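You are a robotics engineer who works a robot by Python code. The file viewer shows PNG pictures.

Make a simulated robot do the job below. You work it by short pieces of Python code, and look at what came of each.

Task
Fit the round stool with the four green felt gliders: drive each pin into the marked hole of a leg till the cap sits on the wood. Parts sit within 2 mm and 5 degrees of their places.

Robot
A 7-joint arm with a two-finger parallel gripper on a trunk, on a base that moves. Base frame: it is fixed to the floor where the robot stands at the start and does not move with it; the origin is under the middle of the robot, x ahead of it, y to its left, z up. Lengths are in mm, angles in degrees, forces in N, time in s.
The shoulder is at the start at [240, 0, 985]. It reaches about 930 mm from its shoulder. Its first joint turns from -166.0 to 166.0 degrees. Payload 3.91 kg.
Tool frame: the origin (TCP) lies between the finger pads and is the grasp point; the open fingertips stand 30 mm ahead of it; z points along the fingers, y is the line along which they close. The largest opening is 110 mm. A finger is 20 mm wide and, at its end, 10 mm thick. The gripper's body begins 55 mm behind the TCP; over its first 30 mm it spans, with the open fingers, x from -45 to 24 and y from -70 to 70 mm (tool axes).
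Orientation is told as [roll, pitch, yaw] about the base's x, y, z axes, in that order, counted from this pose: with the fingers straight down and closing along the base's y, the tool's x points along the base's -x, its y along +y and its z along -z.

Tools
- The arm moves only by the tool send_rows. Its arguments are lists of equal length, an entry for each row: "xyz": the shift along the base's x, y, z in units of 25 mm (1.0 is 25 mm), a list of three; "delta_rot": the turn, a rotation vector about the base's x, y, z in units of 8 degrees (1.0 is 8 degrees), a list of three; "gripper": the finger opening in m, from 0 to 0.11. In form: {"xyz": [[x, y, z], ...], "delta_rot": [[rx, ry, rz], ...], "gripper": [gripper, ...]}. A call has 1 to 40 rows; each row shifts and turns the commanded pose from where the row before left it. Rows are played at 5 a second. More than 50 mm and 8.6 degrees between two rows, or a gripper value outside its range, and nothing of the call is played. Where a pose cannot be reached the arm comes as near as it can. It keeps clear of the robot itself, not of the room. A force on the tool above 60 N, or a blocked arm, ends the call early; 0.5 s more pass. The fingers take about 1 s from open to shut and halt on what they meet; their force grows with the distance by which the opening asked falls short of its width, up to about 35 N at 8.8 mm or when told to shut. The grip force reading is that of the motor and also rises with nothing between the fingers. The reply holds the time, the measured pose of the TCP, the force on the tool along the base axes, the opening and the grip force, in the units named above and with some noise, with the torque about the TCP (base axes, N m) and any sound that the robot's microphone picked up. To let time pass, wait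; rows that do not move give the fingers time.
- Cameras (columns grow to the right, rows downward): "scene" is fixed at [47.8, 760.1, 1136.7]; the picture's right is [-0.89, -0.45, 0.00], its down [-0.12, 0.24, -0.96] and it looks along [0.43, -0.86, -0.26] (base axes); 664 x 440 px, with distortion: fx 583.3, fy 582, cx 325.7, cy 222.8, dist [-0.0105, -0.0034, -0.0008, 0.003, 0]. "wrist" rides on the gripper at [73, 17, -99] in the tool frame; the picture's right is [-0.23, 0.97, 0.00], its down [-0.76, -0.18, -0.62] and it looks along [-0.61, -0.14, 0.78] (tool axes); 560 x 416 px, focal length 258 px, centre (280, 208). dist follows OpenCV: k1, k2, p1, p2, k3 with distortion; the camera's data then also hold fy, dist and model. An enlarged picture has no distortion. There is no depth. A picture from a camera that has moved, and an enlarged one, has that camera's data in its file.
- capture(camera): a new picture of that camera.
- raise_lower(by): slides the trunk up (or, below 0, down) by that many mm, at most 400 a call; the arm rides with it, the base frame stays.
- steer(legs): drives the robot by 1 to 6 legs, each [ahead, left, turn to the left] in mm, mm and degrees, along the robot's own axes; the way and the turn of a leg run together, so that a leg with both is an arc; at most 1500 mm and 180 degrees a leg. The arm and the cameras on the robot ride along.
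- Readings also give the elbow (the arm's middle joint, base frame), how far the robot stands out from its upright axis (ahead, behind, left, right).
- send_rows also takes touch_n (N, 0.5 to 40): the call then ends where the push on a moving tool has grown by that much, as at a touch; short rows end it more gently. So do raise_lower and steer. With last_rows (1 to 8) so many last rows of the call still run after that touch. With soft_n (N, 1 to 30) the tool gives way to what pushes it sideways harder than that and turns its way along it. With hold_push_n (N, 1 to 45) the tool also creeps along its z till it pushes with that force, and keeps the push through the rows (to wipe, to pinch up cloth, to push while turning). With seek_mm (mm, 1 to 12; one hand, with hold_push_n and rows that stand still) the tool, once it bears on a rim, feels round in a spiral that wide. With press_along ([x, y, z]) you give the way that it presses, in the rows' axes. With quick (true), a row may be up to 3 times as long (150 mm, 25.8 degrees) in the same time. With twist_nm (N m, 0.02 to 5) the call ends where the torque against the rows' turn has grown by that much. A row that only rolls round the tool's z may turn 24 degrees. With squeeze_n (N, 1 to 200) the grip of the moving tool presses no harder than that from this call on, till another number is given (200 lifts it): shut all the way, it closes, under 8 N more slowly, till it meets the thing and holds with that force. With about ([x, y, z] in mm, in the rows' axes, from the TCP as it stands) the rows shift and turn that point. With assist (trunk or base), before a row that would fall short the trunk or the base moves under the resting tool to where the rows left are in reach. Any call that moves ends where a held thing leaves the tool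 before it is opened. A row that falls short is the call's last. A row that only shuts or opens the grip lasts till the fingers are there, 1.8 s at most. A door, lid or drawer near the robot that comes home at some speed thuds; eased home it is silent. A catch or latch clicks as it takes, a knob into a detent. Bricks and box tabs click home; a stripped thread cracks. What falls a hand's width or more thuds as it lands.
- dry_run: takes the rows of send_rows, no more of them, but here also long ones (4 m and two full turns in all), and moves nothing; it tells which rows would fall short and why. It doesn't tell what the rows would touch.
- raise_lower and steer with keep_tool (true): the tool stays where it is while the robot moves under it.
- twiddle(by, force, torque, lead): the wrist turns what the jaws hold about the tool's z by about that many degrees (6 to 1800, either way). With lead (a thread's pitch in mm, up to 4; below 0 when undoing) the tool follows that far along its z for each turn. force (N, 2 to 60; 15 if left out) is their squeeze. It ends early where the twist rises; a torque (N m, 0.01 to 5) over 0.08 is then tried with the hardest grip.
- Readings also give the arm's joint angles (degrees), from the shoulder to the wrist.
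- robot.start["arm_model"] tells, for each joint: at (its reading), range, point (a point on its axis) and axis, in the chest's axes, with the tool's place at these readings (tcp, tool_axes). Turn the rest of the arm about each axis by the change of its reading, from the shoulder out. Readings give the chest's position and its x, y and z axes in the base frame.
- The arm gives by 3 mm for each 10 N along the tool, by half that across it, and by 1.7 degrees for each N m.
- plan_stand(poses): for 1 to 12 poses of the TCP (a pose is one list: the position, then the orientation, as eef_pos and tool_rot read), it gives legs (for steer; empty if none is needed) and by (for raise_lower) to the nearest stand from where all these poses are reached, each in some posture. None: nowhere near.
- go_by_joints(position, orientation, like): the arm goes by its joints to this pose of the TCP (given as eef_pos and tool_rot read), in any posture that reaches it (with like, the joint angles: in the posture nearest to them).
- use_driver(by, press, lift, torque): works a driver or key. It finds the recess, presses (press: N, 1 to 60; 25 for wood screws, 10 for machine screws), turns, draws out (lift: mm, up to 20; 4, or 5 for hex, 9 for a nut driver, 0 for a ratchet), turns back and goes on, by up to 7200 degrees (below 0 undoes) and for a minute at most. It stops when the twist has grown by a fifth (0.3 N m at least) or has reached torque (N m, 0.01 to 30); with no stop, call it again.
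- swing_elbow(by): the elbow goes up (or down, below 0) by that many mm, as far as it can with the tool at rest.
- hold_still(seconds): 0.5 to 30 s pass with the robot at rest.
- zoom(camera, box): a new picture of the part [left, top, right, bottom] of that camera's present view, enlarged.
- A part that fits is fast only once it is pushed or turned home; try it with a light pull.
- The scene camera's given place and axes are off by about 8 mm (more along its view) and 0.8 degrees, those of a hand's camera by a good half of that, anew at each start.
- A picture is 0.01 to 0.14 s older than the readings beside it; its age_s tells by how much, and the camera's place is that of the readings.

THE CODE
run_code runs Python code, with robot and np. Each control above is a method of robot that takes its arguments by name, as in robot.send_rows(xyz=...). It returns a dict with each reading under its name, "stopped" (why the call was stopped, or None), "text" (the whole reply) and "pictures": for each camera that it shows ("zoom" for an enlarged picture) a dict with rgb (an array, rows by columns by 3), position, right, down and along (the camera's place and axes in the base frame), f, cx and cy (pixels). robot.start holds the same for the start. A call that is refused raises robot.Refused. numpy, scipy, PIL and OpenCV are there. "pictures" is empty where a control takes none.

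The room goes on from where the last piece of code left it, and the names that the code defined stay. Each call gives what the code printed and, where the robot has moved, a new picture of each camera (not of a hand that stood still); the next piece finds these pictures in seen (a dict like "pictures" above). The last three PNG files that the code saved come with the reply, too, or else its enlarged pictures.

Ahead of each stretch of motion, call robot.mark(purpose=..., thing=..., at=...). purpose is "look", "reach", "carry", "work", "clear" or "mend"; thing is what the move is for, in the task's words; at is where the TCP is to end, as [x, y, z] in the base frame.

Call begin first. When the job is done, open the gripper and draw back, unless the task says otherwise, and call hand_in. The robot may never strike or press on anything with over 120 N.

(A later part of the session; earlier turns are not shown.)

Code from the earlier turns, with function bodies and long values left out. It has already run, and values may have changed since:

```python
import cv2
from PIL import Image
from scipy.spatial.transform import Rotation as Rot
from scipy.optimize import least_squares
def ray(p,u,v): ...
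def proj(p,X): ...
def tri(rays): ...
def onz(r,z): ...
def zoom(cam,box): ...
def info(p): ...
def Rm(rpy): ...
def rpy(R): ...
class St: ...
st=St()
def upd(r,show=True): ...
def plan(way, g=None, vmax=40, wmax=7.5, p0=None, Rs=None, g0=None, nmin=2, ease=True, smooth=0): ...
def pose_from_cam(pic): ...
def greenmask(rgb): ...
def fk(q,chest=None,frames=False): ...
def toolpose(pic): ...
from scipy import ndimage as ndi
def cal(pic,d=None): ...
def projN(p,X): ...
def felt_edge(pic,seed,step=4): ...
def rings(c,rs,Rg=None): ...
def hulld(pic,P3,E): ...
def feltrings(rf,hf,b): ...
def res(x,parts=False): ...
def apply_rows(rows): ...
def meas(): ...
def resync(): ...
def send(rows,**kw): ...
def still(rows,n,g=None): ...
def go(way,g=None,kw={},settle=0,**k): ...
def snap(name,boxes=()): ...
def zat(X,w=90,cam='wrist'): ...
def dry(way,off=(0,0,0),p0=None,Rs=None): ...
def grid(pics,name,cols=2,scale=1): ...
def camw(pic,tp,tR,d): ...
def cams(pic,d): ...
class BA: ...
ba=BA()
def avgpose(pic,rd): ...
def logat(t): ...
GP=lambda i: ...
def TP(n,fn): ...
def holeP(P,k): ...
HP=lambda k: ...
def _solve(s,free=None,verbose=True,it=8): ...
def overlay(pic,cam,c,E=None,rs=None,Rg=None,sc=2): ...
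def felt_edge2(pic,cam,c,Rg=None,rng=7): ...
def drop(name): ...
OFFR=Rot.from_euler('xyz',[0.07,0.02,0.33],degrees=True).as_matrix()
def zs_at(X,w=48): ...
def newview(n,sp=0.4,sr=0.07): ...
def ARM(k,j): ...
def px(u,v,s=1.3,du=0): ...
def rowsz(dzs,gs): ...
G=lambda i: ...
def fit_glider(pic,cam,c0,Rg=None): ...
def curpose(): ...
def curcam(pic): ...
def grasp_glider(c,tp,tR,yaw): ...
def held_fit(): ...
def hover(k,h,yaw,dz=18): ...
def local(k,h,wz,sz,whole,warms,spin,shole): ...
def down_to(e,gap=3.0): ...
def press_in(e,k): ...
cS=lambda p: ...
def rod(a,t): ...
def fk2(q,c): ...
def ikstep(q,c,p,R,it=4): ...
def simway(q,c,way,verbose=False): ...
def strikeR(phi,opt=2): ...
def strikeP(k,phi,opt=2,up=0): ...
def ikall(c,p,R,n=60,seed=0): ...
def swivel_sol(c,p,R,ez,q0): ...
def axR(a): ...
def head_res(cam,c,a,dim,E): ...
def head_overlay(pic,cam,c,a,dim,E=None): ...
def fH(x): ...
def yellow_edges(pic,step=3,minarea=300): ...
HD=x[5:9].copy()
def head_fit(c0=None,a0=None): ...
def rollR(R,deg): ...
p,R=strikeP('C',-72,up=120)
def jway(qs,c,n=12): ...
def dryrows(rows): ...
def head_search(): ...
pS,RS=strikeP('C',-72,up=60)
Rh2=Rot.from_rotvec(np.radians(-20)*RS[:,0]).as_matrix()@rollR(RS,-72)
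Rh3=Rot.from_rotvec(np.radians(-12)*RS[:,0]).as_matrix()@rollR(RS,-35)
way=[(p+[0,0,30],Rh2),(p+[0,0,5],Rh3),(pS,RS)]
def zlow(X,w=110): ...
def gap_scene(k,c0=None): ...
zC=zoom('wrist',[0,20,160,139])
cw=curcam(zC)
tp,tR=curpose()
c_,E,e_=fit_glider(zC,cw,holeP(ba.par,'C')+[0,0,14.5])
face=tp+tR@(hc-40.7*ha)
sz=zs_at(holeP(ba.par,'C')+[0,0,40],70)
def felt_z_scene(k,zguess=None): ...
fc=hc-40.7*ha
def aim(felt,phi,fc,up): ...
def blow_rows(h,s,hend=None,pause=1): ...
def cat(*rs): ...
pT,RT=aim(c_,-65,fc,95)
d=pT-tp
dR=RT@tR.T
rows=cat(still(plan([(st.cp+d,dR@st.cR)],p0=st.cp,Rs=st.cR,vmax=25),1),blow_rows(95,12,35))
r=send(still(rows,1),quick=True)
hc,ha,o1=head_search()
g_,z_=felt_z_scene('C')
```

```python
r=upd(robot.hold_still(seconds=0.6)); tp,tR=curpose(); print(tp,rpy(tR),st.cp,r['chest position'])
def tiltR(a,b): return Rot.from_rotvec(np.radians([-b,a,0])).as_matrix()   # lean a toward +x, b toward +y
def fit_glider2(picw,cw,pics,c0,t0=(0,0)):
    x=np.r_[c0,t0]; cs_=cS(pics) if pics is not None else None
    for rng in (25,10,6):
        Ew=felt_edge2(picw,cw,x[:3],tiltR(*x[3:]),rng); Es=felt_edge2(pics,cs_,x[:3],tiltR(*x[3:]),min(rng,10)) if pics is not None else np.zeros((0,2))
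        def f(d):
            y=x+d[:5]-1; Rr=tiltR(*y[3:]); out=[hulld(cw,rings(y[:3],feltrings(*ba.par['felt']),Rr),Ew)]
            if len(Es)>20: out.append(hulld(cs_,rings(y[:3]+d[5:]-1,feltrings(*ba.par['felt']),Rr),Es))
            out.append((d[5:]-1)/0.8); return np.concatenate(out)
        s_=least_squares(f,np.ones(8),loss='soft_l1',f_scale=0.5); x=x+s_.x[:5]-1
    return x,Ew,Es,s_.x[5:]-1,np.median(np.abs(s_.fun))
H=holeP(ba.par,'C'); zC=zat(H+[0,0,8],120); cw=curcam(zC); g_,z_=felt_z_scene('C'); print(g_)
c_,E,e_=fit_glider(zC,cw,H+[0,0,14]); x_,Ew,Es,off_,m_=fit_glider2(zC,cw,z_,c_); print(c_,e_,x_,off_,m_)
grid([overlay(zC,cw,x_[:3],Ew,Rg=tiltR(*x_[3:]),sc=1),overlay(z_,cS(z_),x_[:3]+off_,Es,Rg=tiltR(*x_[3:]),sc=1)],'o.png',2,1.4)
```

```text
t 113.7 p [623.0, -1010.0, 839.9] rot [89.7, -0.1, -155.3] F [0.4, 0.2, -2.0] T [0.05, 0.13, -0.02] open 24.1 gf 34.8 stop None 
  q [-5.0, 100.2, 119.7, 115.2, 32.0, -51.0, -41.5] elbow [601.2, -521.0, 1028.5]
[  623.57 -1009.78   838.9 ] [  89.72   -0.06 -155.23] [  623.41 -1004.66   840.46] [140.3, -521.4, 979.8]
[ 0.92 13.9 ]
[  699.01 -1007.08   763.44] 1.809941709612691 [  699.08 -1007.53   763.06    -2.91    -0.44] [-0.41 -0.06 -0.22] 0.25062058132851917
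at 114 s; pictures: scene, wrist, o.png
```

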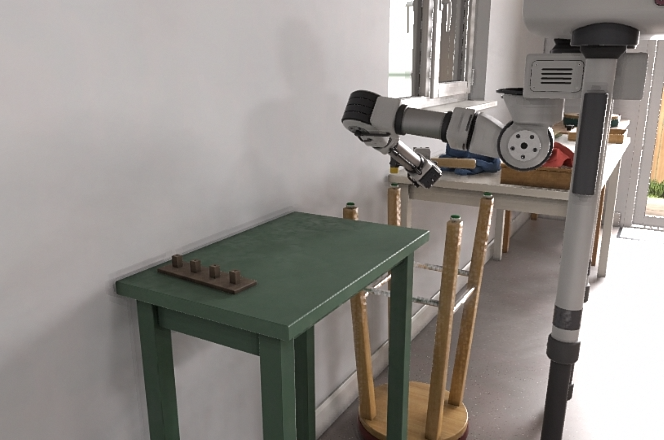

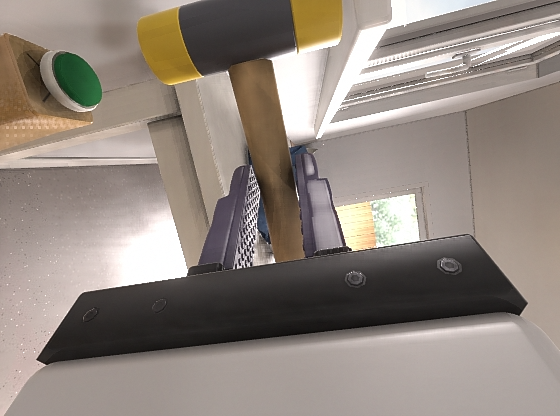

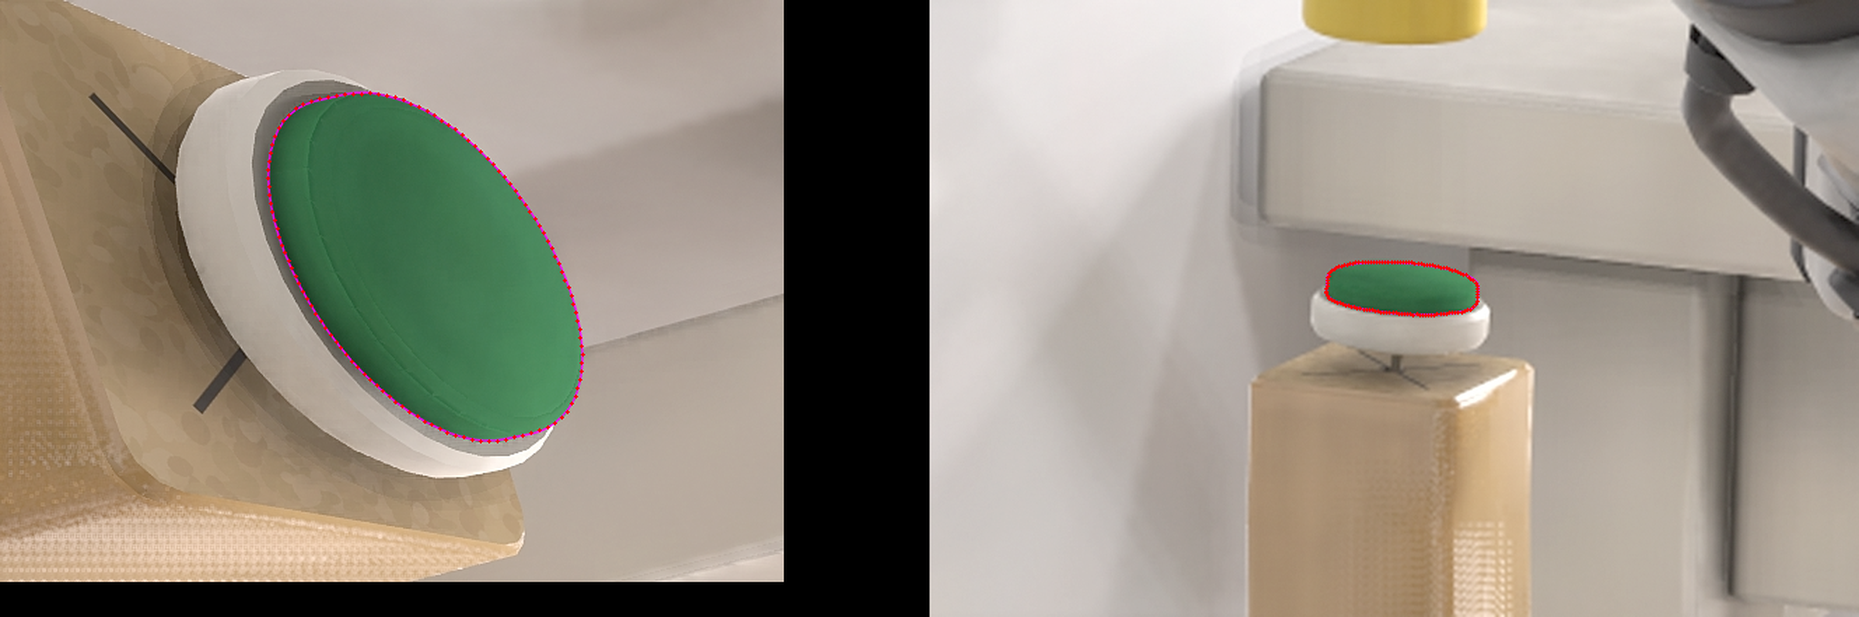

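```python
def blow_rows(h,s,hend,R,out=0.0,pause=1):
    n=int(np.ceil((h+s)/149.)); xyz=[[0,0,-(h+s)/n]]*n+[[0,0,0]]*pause
    lf=R[:,0]*[1,1,0]
    if out: xyz+=[(lf*out+[0,0,s+14]).tolist(),(-lf*out+[0,0,hend-14]).tolist()]
    else: xyz+=[[0,0,hend+s]]
    xyz+=[[0,0,0]]
    return dict(xyz=(np.array(xyz)/25).tolist(),delta_rot=[[0,0,0]]*len(xyz),gripper=[0.0]*len(xyz))
def survey(k,name='o.png',cguess=None):
    global hc,ha,tp,tR,FELT
    hc,ha,o1=head_fit(hc,ha); tp,tR=curpose(); g_,z_=felt_z_scene(k); H=holeP(ba.par,k)
    zC=zat(H+[0,0,8],120); cw=curcam(zC); c0=H+[0,0,g_[1] if g_ is not None else 12] if cguess is None else cguess
    c_,E,e_=fit_glider(zC,cw,c0); x_,Ew,Es,off_,m_=fit_glider2(zC,cw,z_ if g_ is not None else None,c_); FELT=x_[:3]
    face=tp+tR@(hc-40.7*ha); print(k,'scene lat,height',g_,'felt',x_[:3],'lean',x_[3:],'fit',round(m_,2),'felt-face',x_[:3]-face,'tool-cmd',tp-st.cp,'pivot',np.degrees(np.arctan2(hc[2]-17,hc[0]+10)).round(1))
    grid([o1,zC,z_],name,3,1.0); return g_
def strike(k,phi,n=1,h=95,s=12,hend=35,out=10,offs=2.0,sink=0.5):
    fc=hc-40.7*ha; pT,RT=aim(FELT,phi,fc,h); pT=pT+RT[:,0]*offs; d=pT-tp; dR=RT@tR.T
    rows=still(plan([(st.cp+d,dR@st.cR)],p0=st.cp,Rs=st.cR,vmax=40,ease=False),1)
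    for i in range(n): rows=cat(rows,blow_rows(h,s,(hend if i==n-1 else h-sink),RT,out))
    r=send(still(rows,1),quick=True)
    for l in r['text'].split('\n'):
        if 'sound' in l or 'hear' in l or 'micro' in l: print(l)
    return r
survey('C'); r=strike('C',-65); survey('C'); print(r.keys())
```

```text
head in tool [72.21  1.63 34.44  1.68 -0.74] med 0.68 329
C scene lat,height [ 0.92 13.91] felt [  699.08 -1007.52   763.07] lean [-2.91 -0.44] fit 0.27 felt-face [ -3.51   4.11 -36.53] tool-cmd [ 0.16 -5.12 -1.57] pivot 12.0
t 115.6 p [621.1, -999.5, 838.3] rot [90.1, -0.1, -154.7] F [0.2, -0.3, -1.9] T [0.03, 0.15, 0.01] open 24.1 gf 35.6 stop None 
  q [-6.2, 99.3, 119.9, 116.5, 32.9, -52.1, -40.8] elbow [604.6, -511.2, 1027.0]
  cam-pose [ 620.87 -999.89  837.59] [  90.11   -0.24 -154.68] cmd [ 621.59 -999.87  838.69] [  90.25    0.07 -154.49]
head in tool [71.72  1.65 35.39  1.38 -1.12] med 0.63 330
C scene lat,height [ 0.72 13.32] felt [  699.13 -1005.96   762.79] lean [-2.87  0.78] fit 0.23 felt-face [ -1.2   -3.68 -35.98] tool-cmd [-0.61  0.18 -0.74] pivot 12.7
dict_keys(['stopped', 'text', 'time', 'eef_pos', 'tool_rot', 'contact_force', 'mean force', 'torque', 'opening', 'gripper_force', 'joint angles', 'elbow', "joints allow a turn about the tool's z of", 'trunk travel left (down, up)', 'robot x, y, heading', 'stands out', 'chest position', 'chest axes', 'pictures'])
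at 116 s; pictures: scene, wrist, o.png
```

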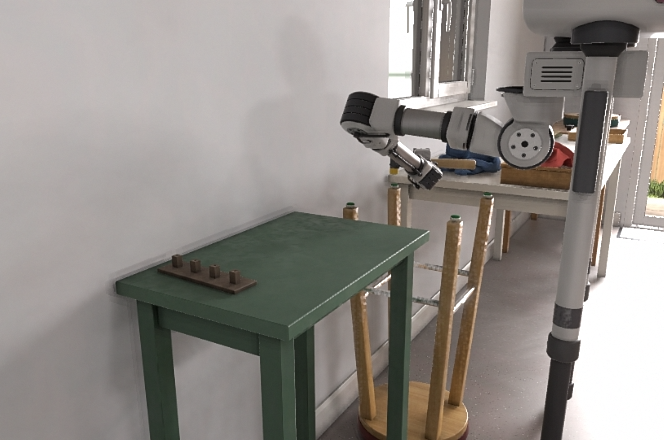

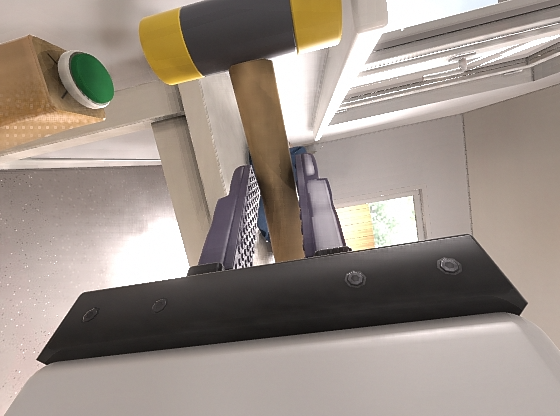

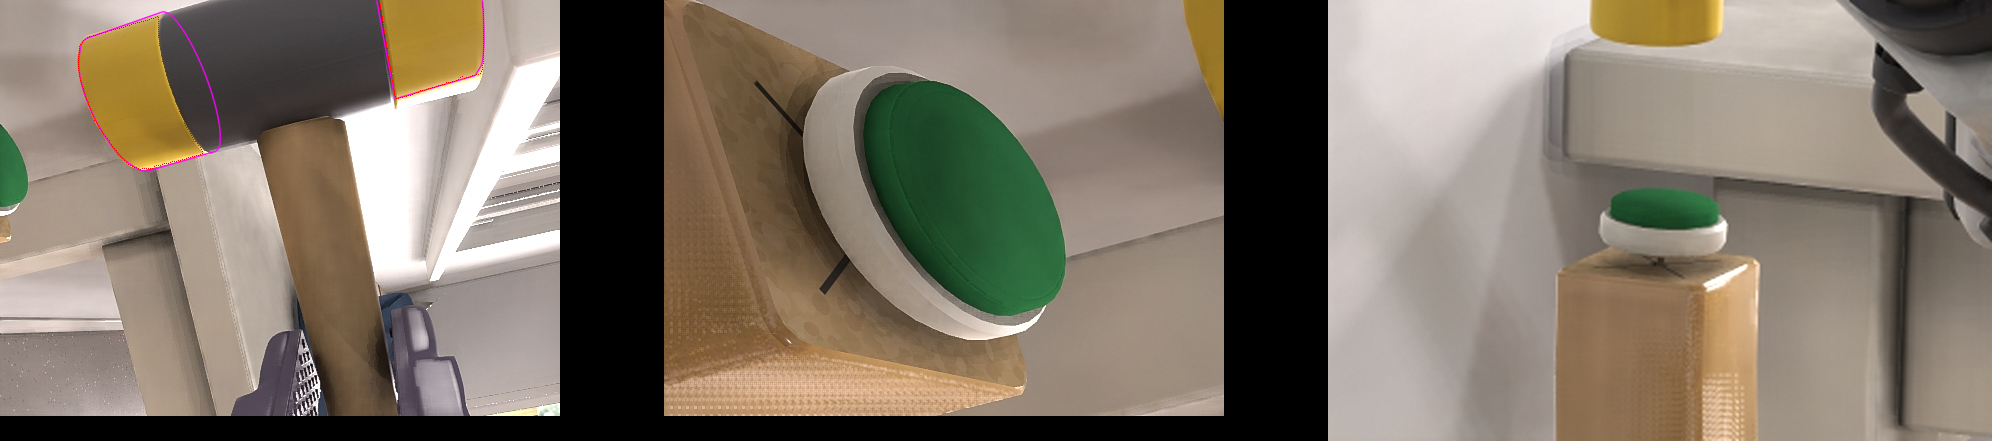

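```python
r=strike('C',-65,n=3,h=120,s=14,out=0,offs=1.0); survey('C')
```

```text
t 119.3 p [621.6, -1003.5, 836.1] rot [89.6, -0.1, -155.1] F [-0.2, -0.3, -3.7] T [0.02, 0.14, -0.01] open 24.1 gf 34.4 stop None 
  q [-7.4, 97.2, 117.4, 116.3, 31.8, -49.6, -37.4] elbow [600.9, -503.5, 1009.0]
  cam-pose [  622.03 -1004.32   834.24] [  89.56   -0.   -155.12] cmd [  621.24 -1002.81   836.56] [  90.15    0.24 -154.8 ]
head in tool [71.73  1.64 36.37  1.59 -0.35] med 0.76 327
C scene lat,height [ 0.84 12.61] felt [  699.58 -1007.48   762.04] lean [-2.69 -0.7 ] fit 0.22 felt-face [ -1.53  -0.31 -33.76] tool-cmd [ 0.57 -1.1  -1.39] pivot 13.3
at 119 s; pictures: scene, wrist, o.png
```

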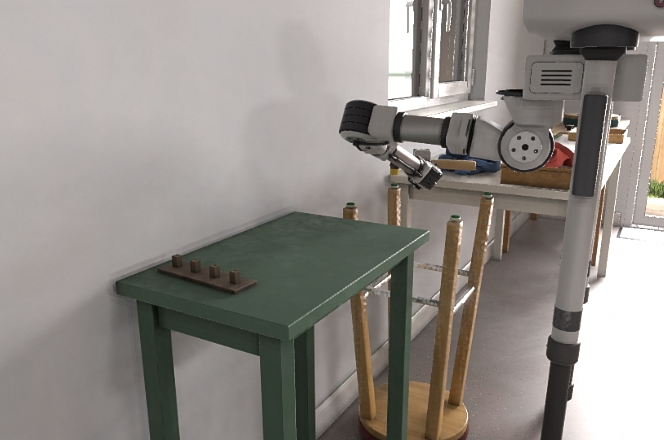

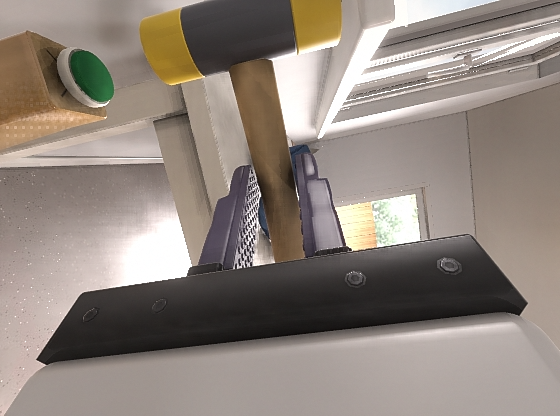

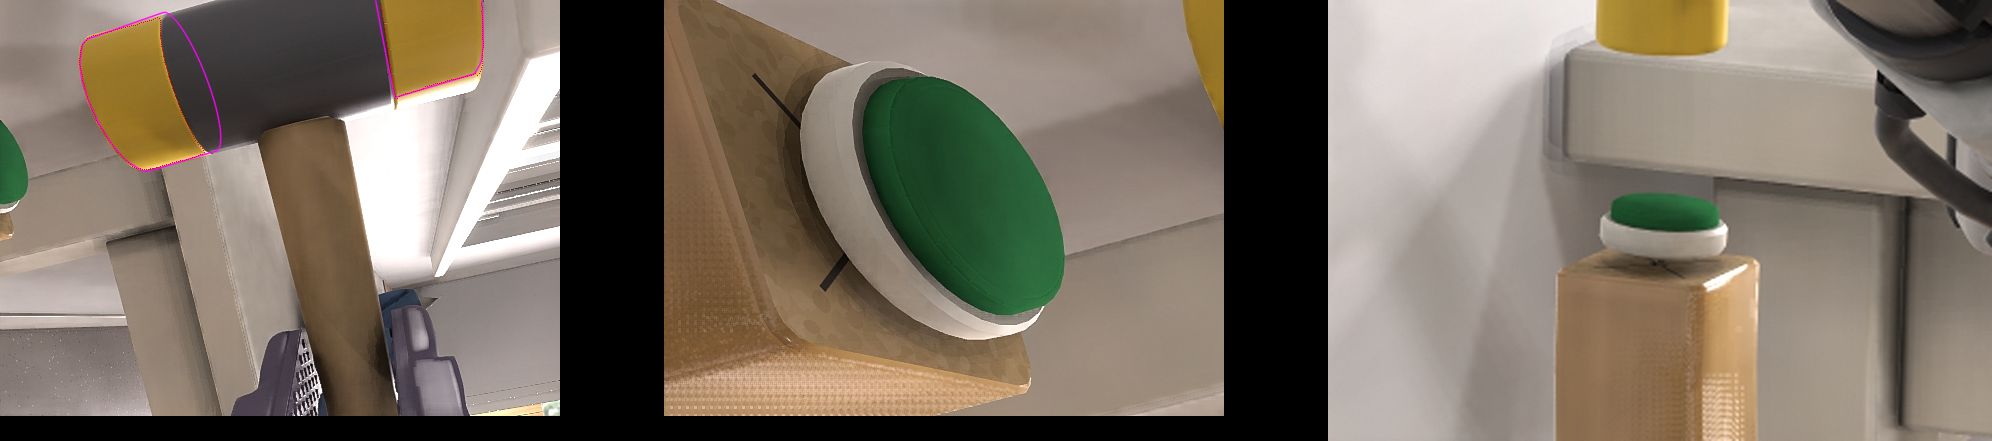

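```python
r=strike('C',-65,n=1,h=122,s=25,out=0,offs=1.0); survey('C')
```

```text
t 121.5 p [617.1, -1003.7, 834.4] rot [90.5, 0.1, -154.9] F [-1.1, 0.1, -1.7] T [0.0, 0.09, 0.03] open 24.1 gf 35.0 stop None 
  q [-7.2, 96.6, 117.7, 116.4, 32.8, -50.8, -37.2] elbow [604.0, -505.7, 1002.0]
  cam-pose [  618.16 -1004.44   834.57] [  90.48    0.13 -154.94] cmd [  620.46 -1002.6    837.47] [  90.57    0.29 -154.69]
head in tool [71.42 -0.04 36.99  2.13  1.34] med 0.72 326
C scene lat,height [ 0.93 12.12] felt [  698.53 -1007.54   761.54] lean [-3.24 -0.77] fit 0.26 felt-face [  2.09  -0.19 -32.7 ] tool-cmd [-2.83 -1.46 -2.98] pivot 13.8
at 122 s; pictures: scene, wrist, o.png
```

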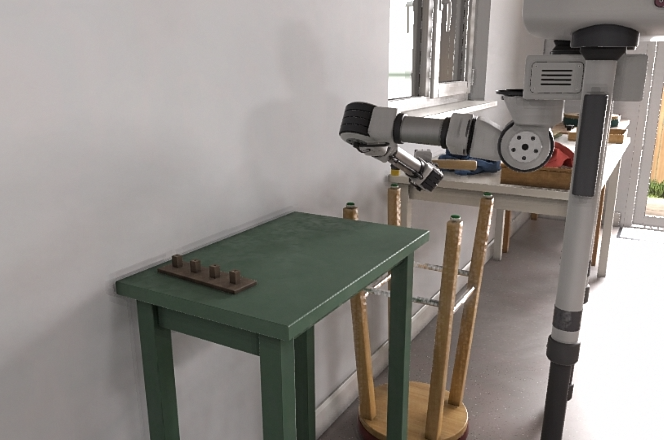

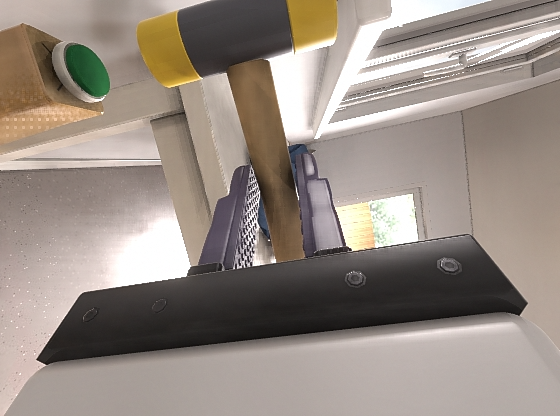

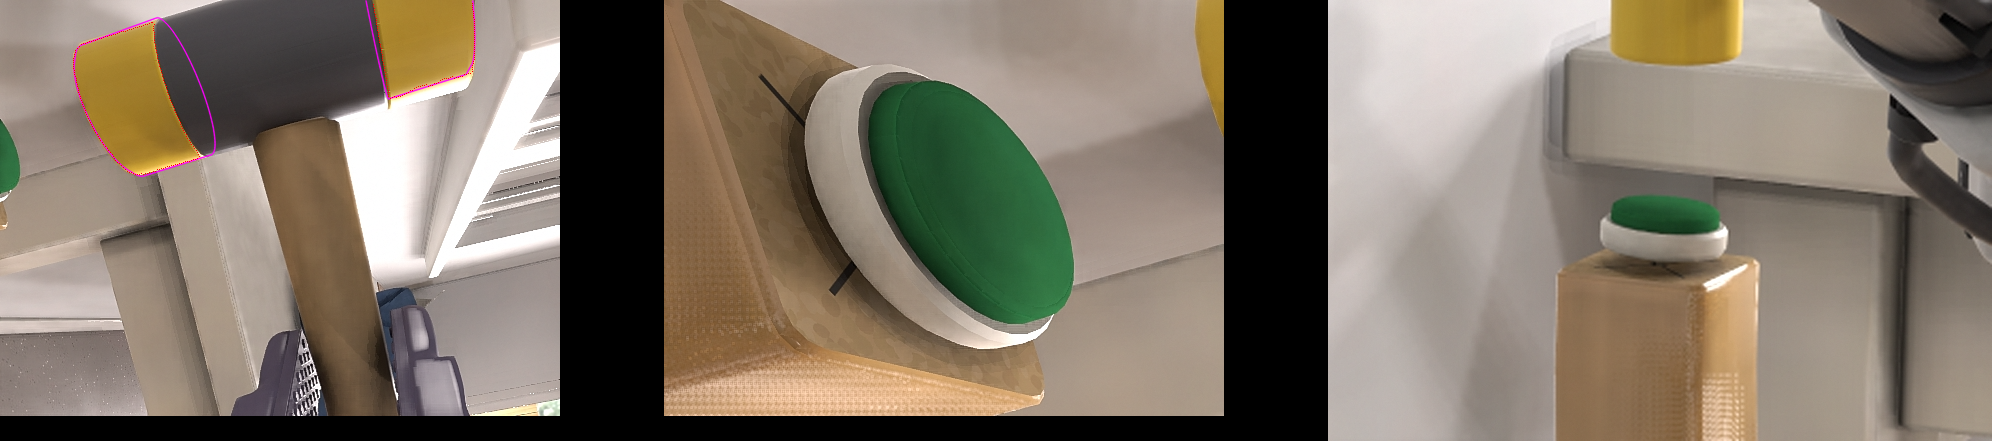

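```python
OFF=np.array([-0.7,-1.0,-1.7])   # mean tool minus command
def setup(phi,h,offs=1.0,roll=0):
    fc=hc-40.7*ha; pT,RT=aim(FELT,phi,fc,h); pT=pT+RT[:,0]*offs-OFF
    return pT,OFFR.T@RT if False else Rot.from_euler('z',0.3,degrees=True).as_matrix()@rollR(RT,roll)
def snap_rows(n,pause=1):
    dz=([-149.5,149.5]+[0]*pause)*n; return rowsz(dz,[0.0]*len(dz))
def quicklook(k):
    global hc,ha
    hc,ha,o1=head_fit(hc,ha); g_,z_=felt_z_scene(k); print(k,'scene lat,height',g_,'pivot',np.degrees(np.arctan2(hc[2]-17,hc[0]+10)).round(1)); grid([o1,z_],'o.png',2,1.2); return g_
pT,RT=setup(-65,149.5-50)
rows=cat(still(plan([(pT,RT)],p0=st.cp,Rs=st.cR,vmax=40,ease=False),1),snap_rows(1))
r=send(rows,quick=True); g_=quicklook('C')
```

```text
t 123.3 p [621.9, -1003.3, 899.5] rot [89.6, -0.3, -154.9] F [-0.1, 0.2, -2.2] T [0.03, 0.14, 0.0] open 24.1 gf 35.5 stop None 
  q [-9.1, 104.7, 112.3, 119.4, 23.6, -47.7, -36.8] elbow [594.2, -496.2, 1059.5]
  cam-pose [  621.85 -1002.86   899.44] [  89.58   -0.36 -154.92] cmd [  621.55 -1003.     903.44] [  90.     0.  -154.7]
head in tool [72.12 -1.84 40.38  3.32  2.77] med 0.82 311
C scene lat,height [ 0.71 11.06] pivot 15.9
at 123 s; pictures: scene, wrist, o.png
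```

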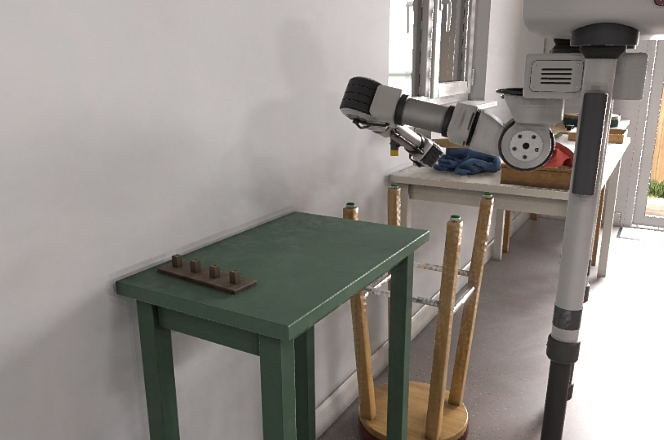

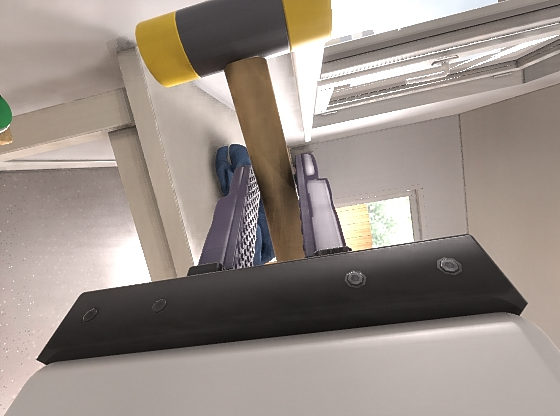

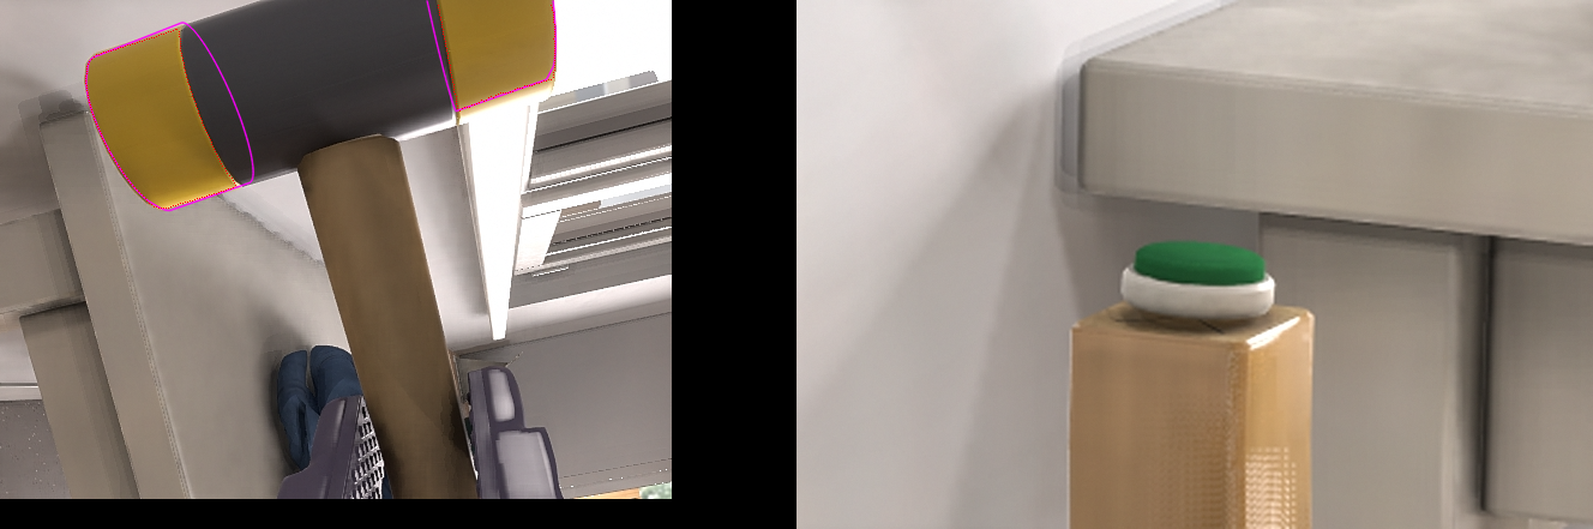

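```python
zf=zoom('wrist',[170,50,390,270]); zf2_=zoom('wrist',[215,140,345,236])
grid([zf,zf2_],'o.png',2,1.6)
```

```text
at 123 s; pictures: o.png
```

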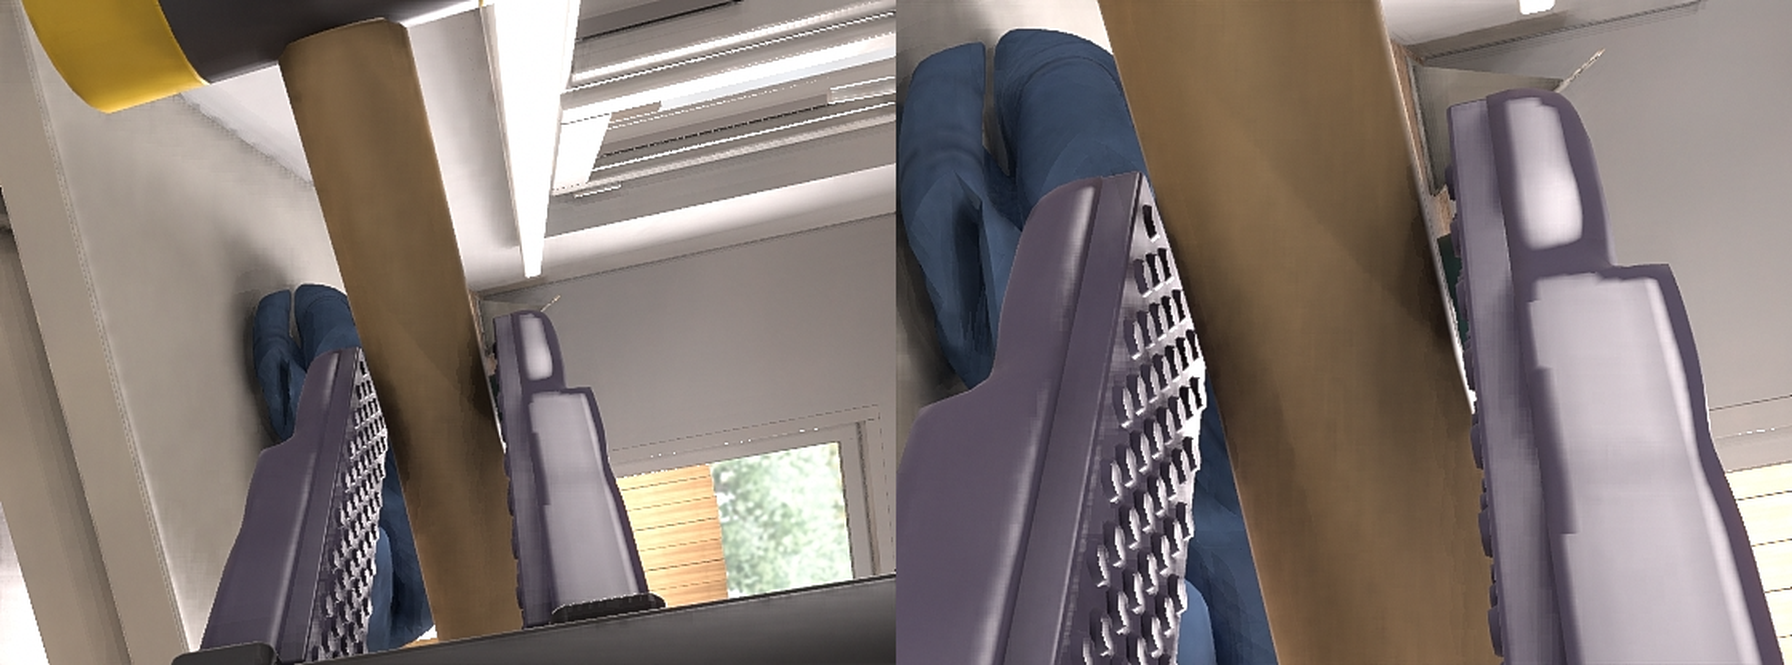

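```python
import os,glob
fs=sorted(glob.glob('[0-9]*_*.png')); print(len(fs),fs[-12:])
im=Image.open(fs[-1]); print(im.info)
```

```text
0 []
Traceback (most recent call last):
  File "code75", line 4, in <module>
    im=Image.open(fs[-1]); print(im.info)
                  ~~^^^^
IndexError: list index out of range
at 123 s; pictures: none, as the robot has not moved
```

```python
print(os.getcwd(),sorted(os.listdir('.'))[-30:])
```

```text
/workdir/runs/start0 ['.link', '.mark', '.new', '.shown', 'f.png', 'f0.png', 'g.png', 'h.png', 'h2.png', 'h3.png', 'legs.png', 'm0.png', 'm1.png', 'm2.png', 'now.json', 'o.png', 'o2.png', 'p1.png', 'pics', 'printed.txt', 'sf.png', 'w.png']
at 123 s; pictures: none, as the robot has not moved
```

```python
fs=sorted(glob.glob('pics/*.png')); print(len(fs))
for f_ in fs[-125:]:
    im=Image.open(f_)
    if 'zoom' in f_ and im.size==(560,416): print(f_,str(im.info)[:230])
```

```text
307
pics/200_zoom.png {}
pics/205_zoom.png {}
pics/206_zoom.png {}
pics/212_zoom.png {}
pics/214_zoom.png {}
pics/226_zoom.png {}
pics/229_zoom.png {}
pics/234_zoom.png {}
pics/239_zoom.png {}
pics/243_zoom.png {}
pics/245_zoom.png {}
pics/248_zoom.png {}
pics/249_zoom.png {}
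pics/250_zoom.png {}
pics/265_zoom.png {}
pics/266_zoom.png {}
pics/267_zoom.png {}
pics/273_zoom.png {}
pics/274_zoom.png {}
pics/275_zoom.png {}
pics/278_zoom.png {}
pics/289_zoom.png {}
pics/290_zoom.png {}
pics/291_zoom.png {}
pics/296_zoom.png {}
pics/300_zoom.png {}
pics/303_zoom.png {}
pics/307_zoom.png {}
pics/310_zoom.png {}
pics/315_zoom.png {}
pics/318_zoom.png {}
pics/323_zoom.png {}
pics/326_zoom.png {}
pics/331_zoom.png {}
pics/334_zoom.png {}
pics/335_zoom.png {}
at 123 s; pictures: none, as the robot has not moved
```

```python
def loadz(n): return dict(rgb=np.array(Image.open(f'pics/{n}_zoom.png').convert('RGB')),f=515.4,cx=360.,cy=416.)
zt=zoom('wrist',[100,0,380,208]); print(zt['f'],zt['cx'],zt['cy'])
ids=[214,226,229,234,239,267,275,289,296,300,307,315,323,331]
ims=[]
for n in ids:
    im=loadz(n)['rgb'].copy(); cv2.putText(im,str(n),(10,400),0,1.5,(255,0,0),3); ims.append(im)
grid(ims,'o.png',5,0.6)
```

```text
515.5 360.0 416.0
at 123 s; pictures: o.png
```

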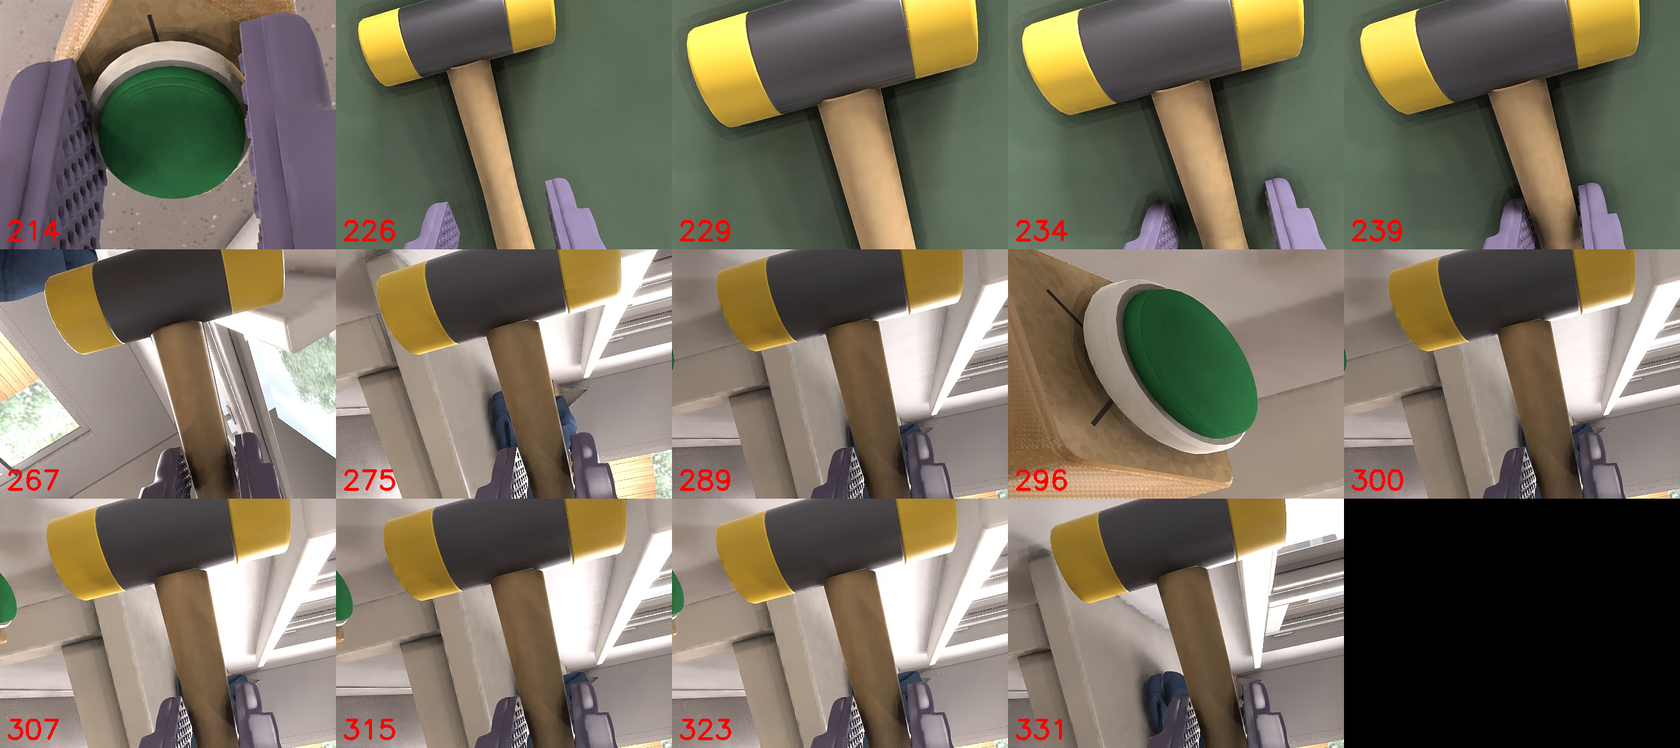

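```python
def malletR(x): return Rot.from_euler('y',-x[3],degrees=True).as_matrix()@Rot.from_euler('zx',[x[4],x[5]],degrees=True).as_matrix()
def contour(x,dim,camo):
    # returns model points (mallet frame) and tangents
    a0,b0=dim; R=malletR(x); o=R.T@(camo-x[:3]); r_,l1,l2,b_=HD; Pm=[];Tm=[];W=[]
    D=np.hypot(o[0],o[2]); th=np.arctan2(o[2],o[0]); al=np.arccos(r_/D)
    for sg in (1,-1):
        for y in np.linspace(-38,38,39):
            if sg*np.cos(th+al)<0 and abs(y)<12 or False: pass
            p=np.array([r_*np.cos(th+sg*al),y,r_*np.sin(th+sg*al)])
            if p[0]<0 and abs(y)<13: continue
            Pm.append(p);Tm.append([0,1,0]);W.append(1)
    for sg in (1,-1):
        for t in np.linspace(th-al*.9,th+al*.9,22):
            Pm.append([r_*np.cos(t),sg*l1,r_*np.sin(t)]);Tm.append([-np.sin(t),0,np.cos(t)]);W.append(1)
            Pm.append([(r_-.35*b_)*np.cos(t),sg*(l2-.25*b_),(r_-.35*b_)*np.sin(t)]);Tm.append([-np.sin(t),0,np.cos(t)]);W.append(1)
    on=np.array([o[1]/a0,o[2]/b0]); th2=np.arctan2(on[1],on[0]); al2=np.arccos(1/np.linalg.norm(on))
    for sg in (1,-1):
        for t in np.linspace(17,74,40): Pm.append([-t,a0*np.cos(th2+sg*al2),b0*np.sin(th2+sg*al2)]);Tm.append([1,0,0]);W.append(1)
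    jf=lambda t:np.array([-np.sqrt(r_**2-(b0*np.sin(t))**2),a0*np.cos(t),b0*np.sin(t)])
    for t in np.linspace(th2-al2*.75,th2+al2*.75,24): Pm.append(jf(t));Tm.append(jf(t+.01)-jf(t-.01));W.append(1)
    return np.array(Pm,float),np.array(Tm,float)
def mallet_fit(pic,x0,dim,fixpiv=False,freedim=False,rngs=(12,7,4,3,3)):
    cam=camw(pic,np.zeros(3),np.eye(3),ba.par['dw']); a=cv2.GaussianBlur(np.sqrt(pic['rgb'].astype(np.float32)),(0,0),0.8); x=np.array(x0,float); dim=np.array(dim,float); Hh,Ww=a.shape[:2]
    for rng in rngs:
        Pm,Tm=contour(x,dim,cam['position']); R=malletR(x); q=projN(cam,Pm@R.T+x[:3]); q2=projN(cam,(Pm+Tm/np.linalg.norm(Tm,axis=1)[:,None]*.1)@R.T+x[:3]); T=q2-q; N=np.stack([T[:,1],-T[:,0]],1); N/=np.linalg.norm(N,axis=1)[:,None]
        s=np.arange(-rng,rng+.01,.25); X=q[:,0,None]-.5+s*N[:,0,None]; Y=q[:,1,None]-.5+s*N[:,1,None]; ok=(X.min(1)>1)&(Y.min(1)>1)&(X.max(1)<Ww-2)&(Y.max(1)<Hh-2)
        pr=np.stack([ndi.map_coordinates(a[...,c_],[Y,X],order=1,mode='nearest') for c_ in range(3)],-1); g=np.gradient(pr,axis=1); gm=np.linalg.norm(g,axis=2)+2*np.linalg.norm(g-g.mean(2,keepdims=True),axis=2)
        gm=ndi.gaussian_filter1d(gm,1.5,axis=1); k=gm.argmax(1); ok&=(k>0)&(k<len(s)-1)&(gm.max(1)>0.08); E=q+N*s[k][:,None]
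        def f(d):
            y=x+d[:6]-1; dm=dim+(d[6:]-1 if freedim else 0); P2,_=contour(y,dm,cam['position'])
            if len(P2)!=len(Pm): P2=Pm
            out=((projN(cam,P2@malletR(y).T+y[:3])-E)*N).sum(1)[ok]
            return np.r_[out,(d[3]-1)*(100 if fixpiv else 0.01),(d[6:]-1)*0.01]
        s_=least_squares(f,np.ones(8),loss='cauchy',f_scale=max(0.5,rng/6),max_nfev=12,diff_step=1e-3); x=x+s_.x[:6]-1
        if freedim: dim=dim+s_.x[6:]-1
    R=malletR(x); u=-R[:,0]; zr=x[2]+u[2]*(-10-x[0])/u[0]; zf_=x[2]+u[2]*(10-x[0])/u[0]
    im=pic['rgb'].copy()
    for p_,e_,k_ in zip(projN(cam,Pm@R.T+x[:3]),E,ok):
        if k_: cv2.circle(im,(int(p_[0]),int(p_[1])),1,(255,0,255),-1)
    return x,dim,(zr,zf_),np.median(np.abs(s_.fun)),im
x,MD,zz_,m_,im0=mallet_fit(loadz(234),[71.5,-.3,17.4,-0.4,0,0],[10.3,7.5],fixpiv=True,freedim=True); print(x,MD,zz_,m_); ims=[im0]
x,_,zz_,m_,im=mallet_fit(loadz(239),[71.5,0,18.4,0,0,0],MD); print(239,x,np.round(zz_,1),m_)
for n,x0 in ((267,[70,-.4,37,14,0,0]),(275,[71.8,-.7,36,13,-1,0]),(289,[72,1.6,34.5,12,0,0]),(307,[71.7,1.6,35.4,12,0,0]),(315,[71.7,1.6,36.4,13,0,0]),(323,[71.4,0,37,13,-1,1]),(331,[72,-1.8,40,15,-2,2])):
    x,_,zz_,m_,im=mallet_fit(loadz(n),x0,MD); print(n,x,np.round(zz_,1),round(m_,2)); ims.append(im)
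grid([ims[0],ims[2],ims[-2],ims[-1]],'o.png',2,1.3)
```

```text
[71.48 -0.31 17.79 -0.4   0.22  0.21] [10.54  5.54] (np.float64(18.35636245820871), np.float64(18.217830384605406)) 0.25680598014377154
239 [71.57 -0.18 18.82  0.21 -0.26  0.02] [18.5 18.6] 0.2588581058835928
267 [70.39 -0.19 36.6  11.47 -0.08 -1.99] [20.3 24.3] 0.46
275 [70.78 -0.13 33.76 10.49 -0.11 -1.83] [18.8 22.5] 0.3
289 [70.82  1.55 34.26 10.69  1.08 -0.93] [19.  22.8] 0.27
307 [70.61  1.63 35.04 11.27  1.15 -1.72] [19. 23.] 0.3
315 [70.34  1.45 36.32 11.34  1.12 -0.46] [20.2 24.2] 0.29
323 [70.22 -0.22 37.09 11.76 -0.01  0.83] [20.4 24.5] 0.3
331 [70.73 -1.9  40.04 13.37 -1.05  1.84] [20.9 25.6] 0.28
at 123 s; pictures: o.png
```

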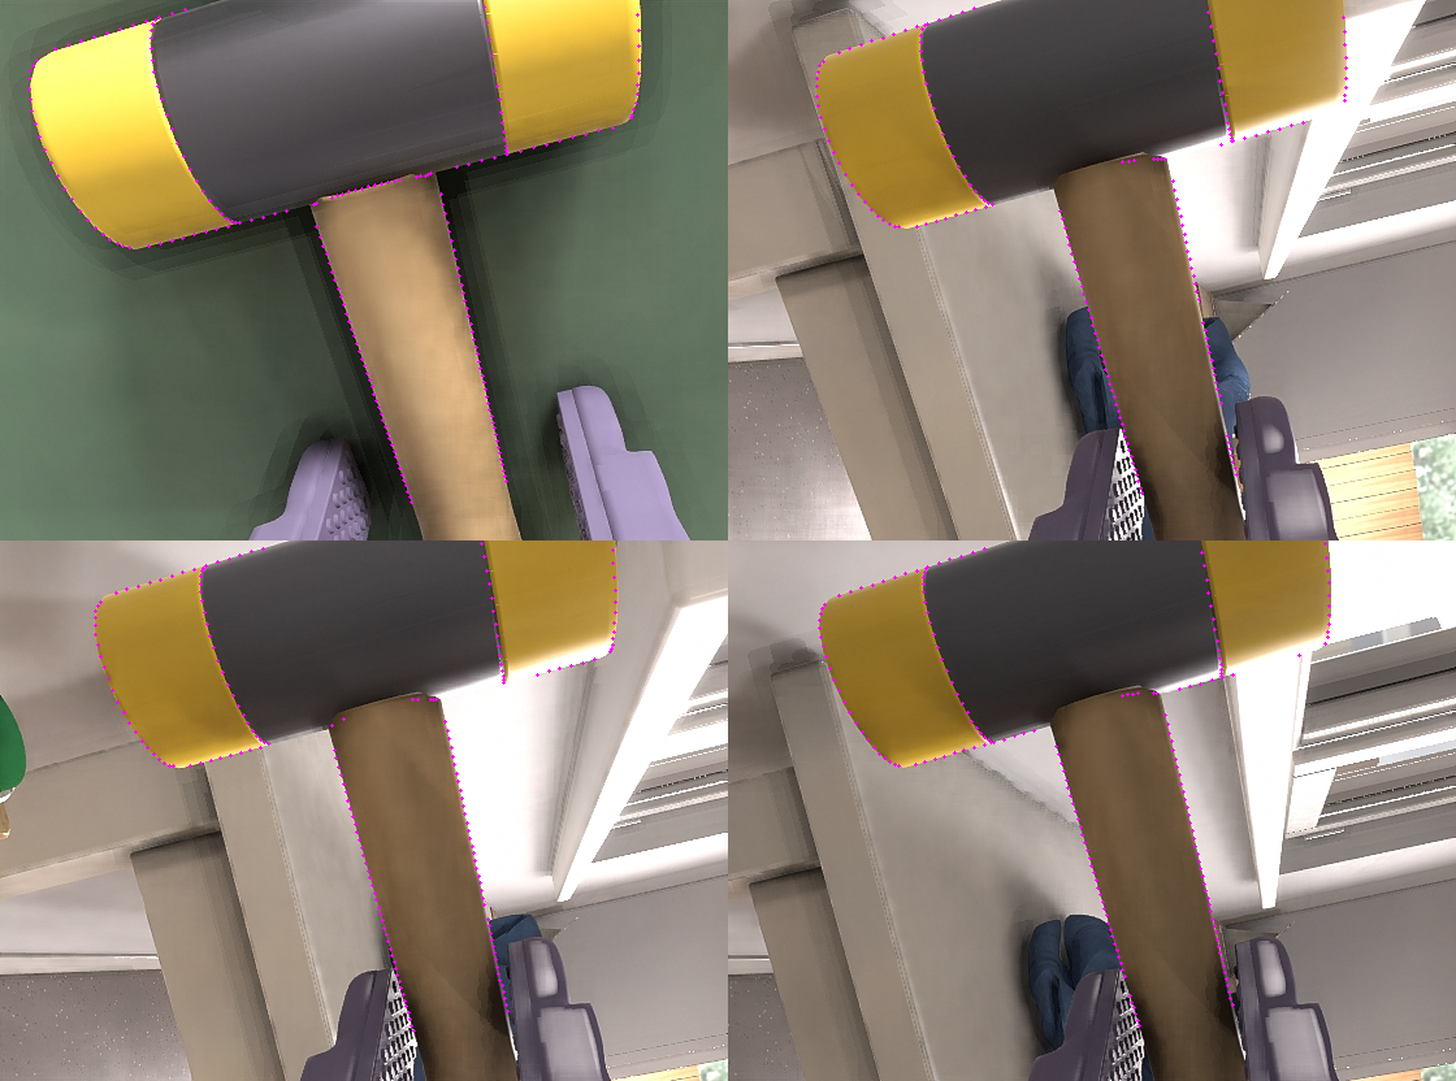

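```python
MX=x.copy(); MD=np.array([10.5,6.5])
def mallet_now(show=True):
    global MX,hc,ha
    z=zoom('wrist',[100,0,380,208]); x1,_,_,_,_=mallet_fit(z,MX,MD,rngs=(18,12,7)); MX,_,zz_,m_,im=mallet_fit(z,x1,MD,rngs=(5,3,3)); hc=MX[:3]; ha=malletR(MX)[:,1]
    if show: print('mallet',MX,'crossing rear,front',np.round(zz_,1),round(m_,2))
    return im
def quicklook(k):
    im=mallet_now(); g_,z_=felt_z_scene(k); print(k,'scene lat,height',g_); grid([im,z_],'o.png',2,1.2); return g_
def blows(phi,n,s=60,roll=24,drift=5,offs=1.0,sink=0.6,L=149,pause=1):
    fc=np.array([hc[0],-40.7,hc[2]]); R0_=Rot.from_euler('z',0.3,degrees=True).as_matrix()@strikeR(phi); pc=FELT-strikeR(phi)@fc+R0_[:,0]*offs-OFF
    tot=L+hc[0]*np.radians(roll); f=1-s/tot; d=R0_[:,2]; up=np.array([0,0,1.])
    p0=pc+up*L*f-d*drift*f; Rs=rollR(R0_,roll*f)
    rows=still(plan([(p0,Rs)],p0=st.cp,Rs=st.cR,vmax=40,wmax=8,ease=False,nmin=1),1) if np.linalg.norm(p0-st.cp)>12 else plan([(p0,Rs)],p0=st.cp,Rs=st.cR,ease=False,nmin=1)
    for i in range(n):
        xyz=[-up*L+d*drift,up*L+d*drift,-2*d*drift-up*sink]+[np.zeros(3)]*(pause-1); rot=[-d*roll,d*roll]+[np.zeros(3)]*pause
        rows=cat(rows,dict(xyz=(np.array(xyz)/25).tolist(),delta_rot=(np.array(rot)/8).tolist(),gripper=[0.0]*len(xyz)))
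    return rows
mallet_now(); FELT=holeP(ba.par,'C')+[-0.3,-0.5,11.06]
rows=blows(-65,1); print(np.array(rows['xyz'])*25,np.array(rows['delta_rot'])*8,dryrows(rows))
r=send(rows,quick=True); g_=quicklook('C')
```

```text
mallet [70.78 -1.88 40.01 14.67 -1.23  1.84] crossing rear,front [18.9 24.1] 0.46
[[  -1.14    2.4    -0.61]
 [  -1.14    2.4    -0.61]
 [  -1.14    2.4    -0.61]
 [   2.14   -4.52 -149.  ]
 [   2.14   -4.52  149.  ]
 [  -4.27    9.04   -0.6 ]] [[  2.27  -4.8   -0.  ]
 [  2.27  -4.8   -0.  ]
 [  2.27  -4.8    0.  ]
 [-10.26  21.7   -0.  ]
 [ 10.26 -21.7    0.  ]
 [  0.     0.     0.  ]] every row is in reach
t 125.3 p [618.4, -995.4, 902.2] rot [89.4, 15.3, -155.0] F [-0.8, 0.2, -2.6] T [0.02, 0.16, 0.02] open 24.1 gf 34.6 stop None 
  q [-14.5, 91.5, 102.7, 120.8, 17.4, -42.8, -1.4] elbow [598.2, -463.3, 979.0]
  cam-pose [ 618.18 -995.98  901.75] [  89.41   15.47 -155.01] cmd [ 618.14 -995.8   901.01] [  90.     15.94 -154.7 ]
mallet [74.77 -2.83 46.35 17.3  -1.87  4.84] crossing rear,front [20.2 26.4] 0.31
C scene lat,height [ 0.72 10.69]
at 125 s; pictures: scene, wrist, o.png
```

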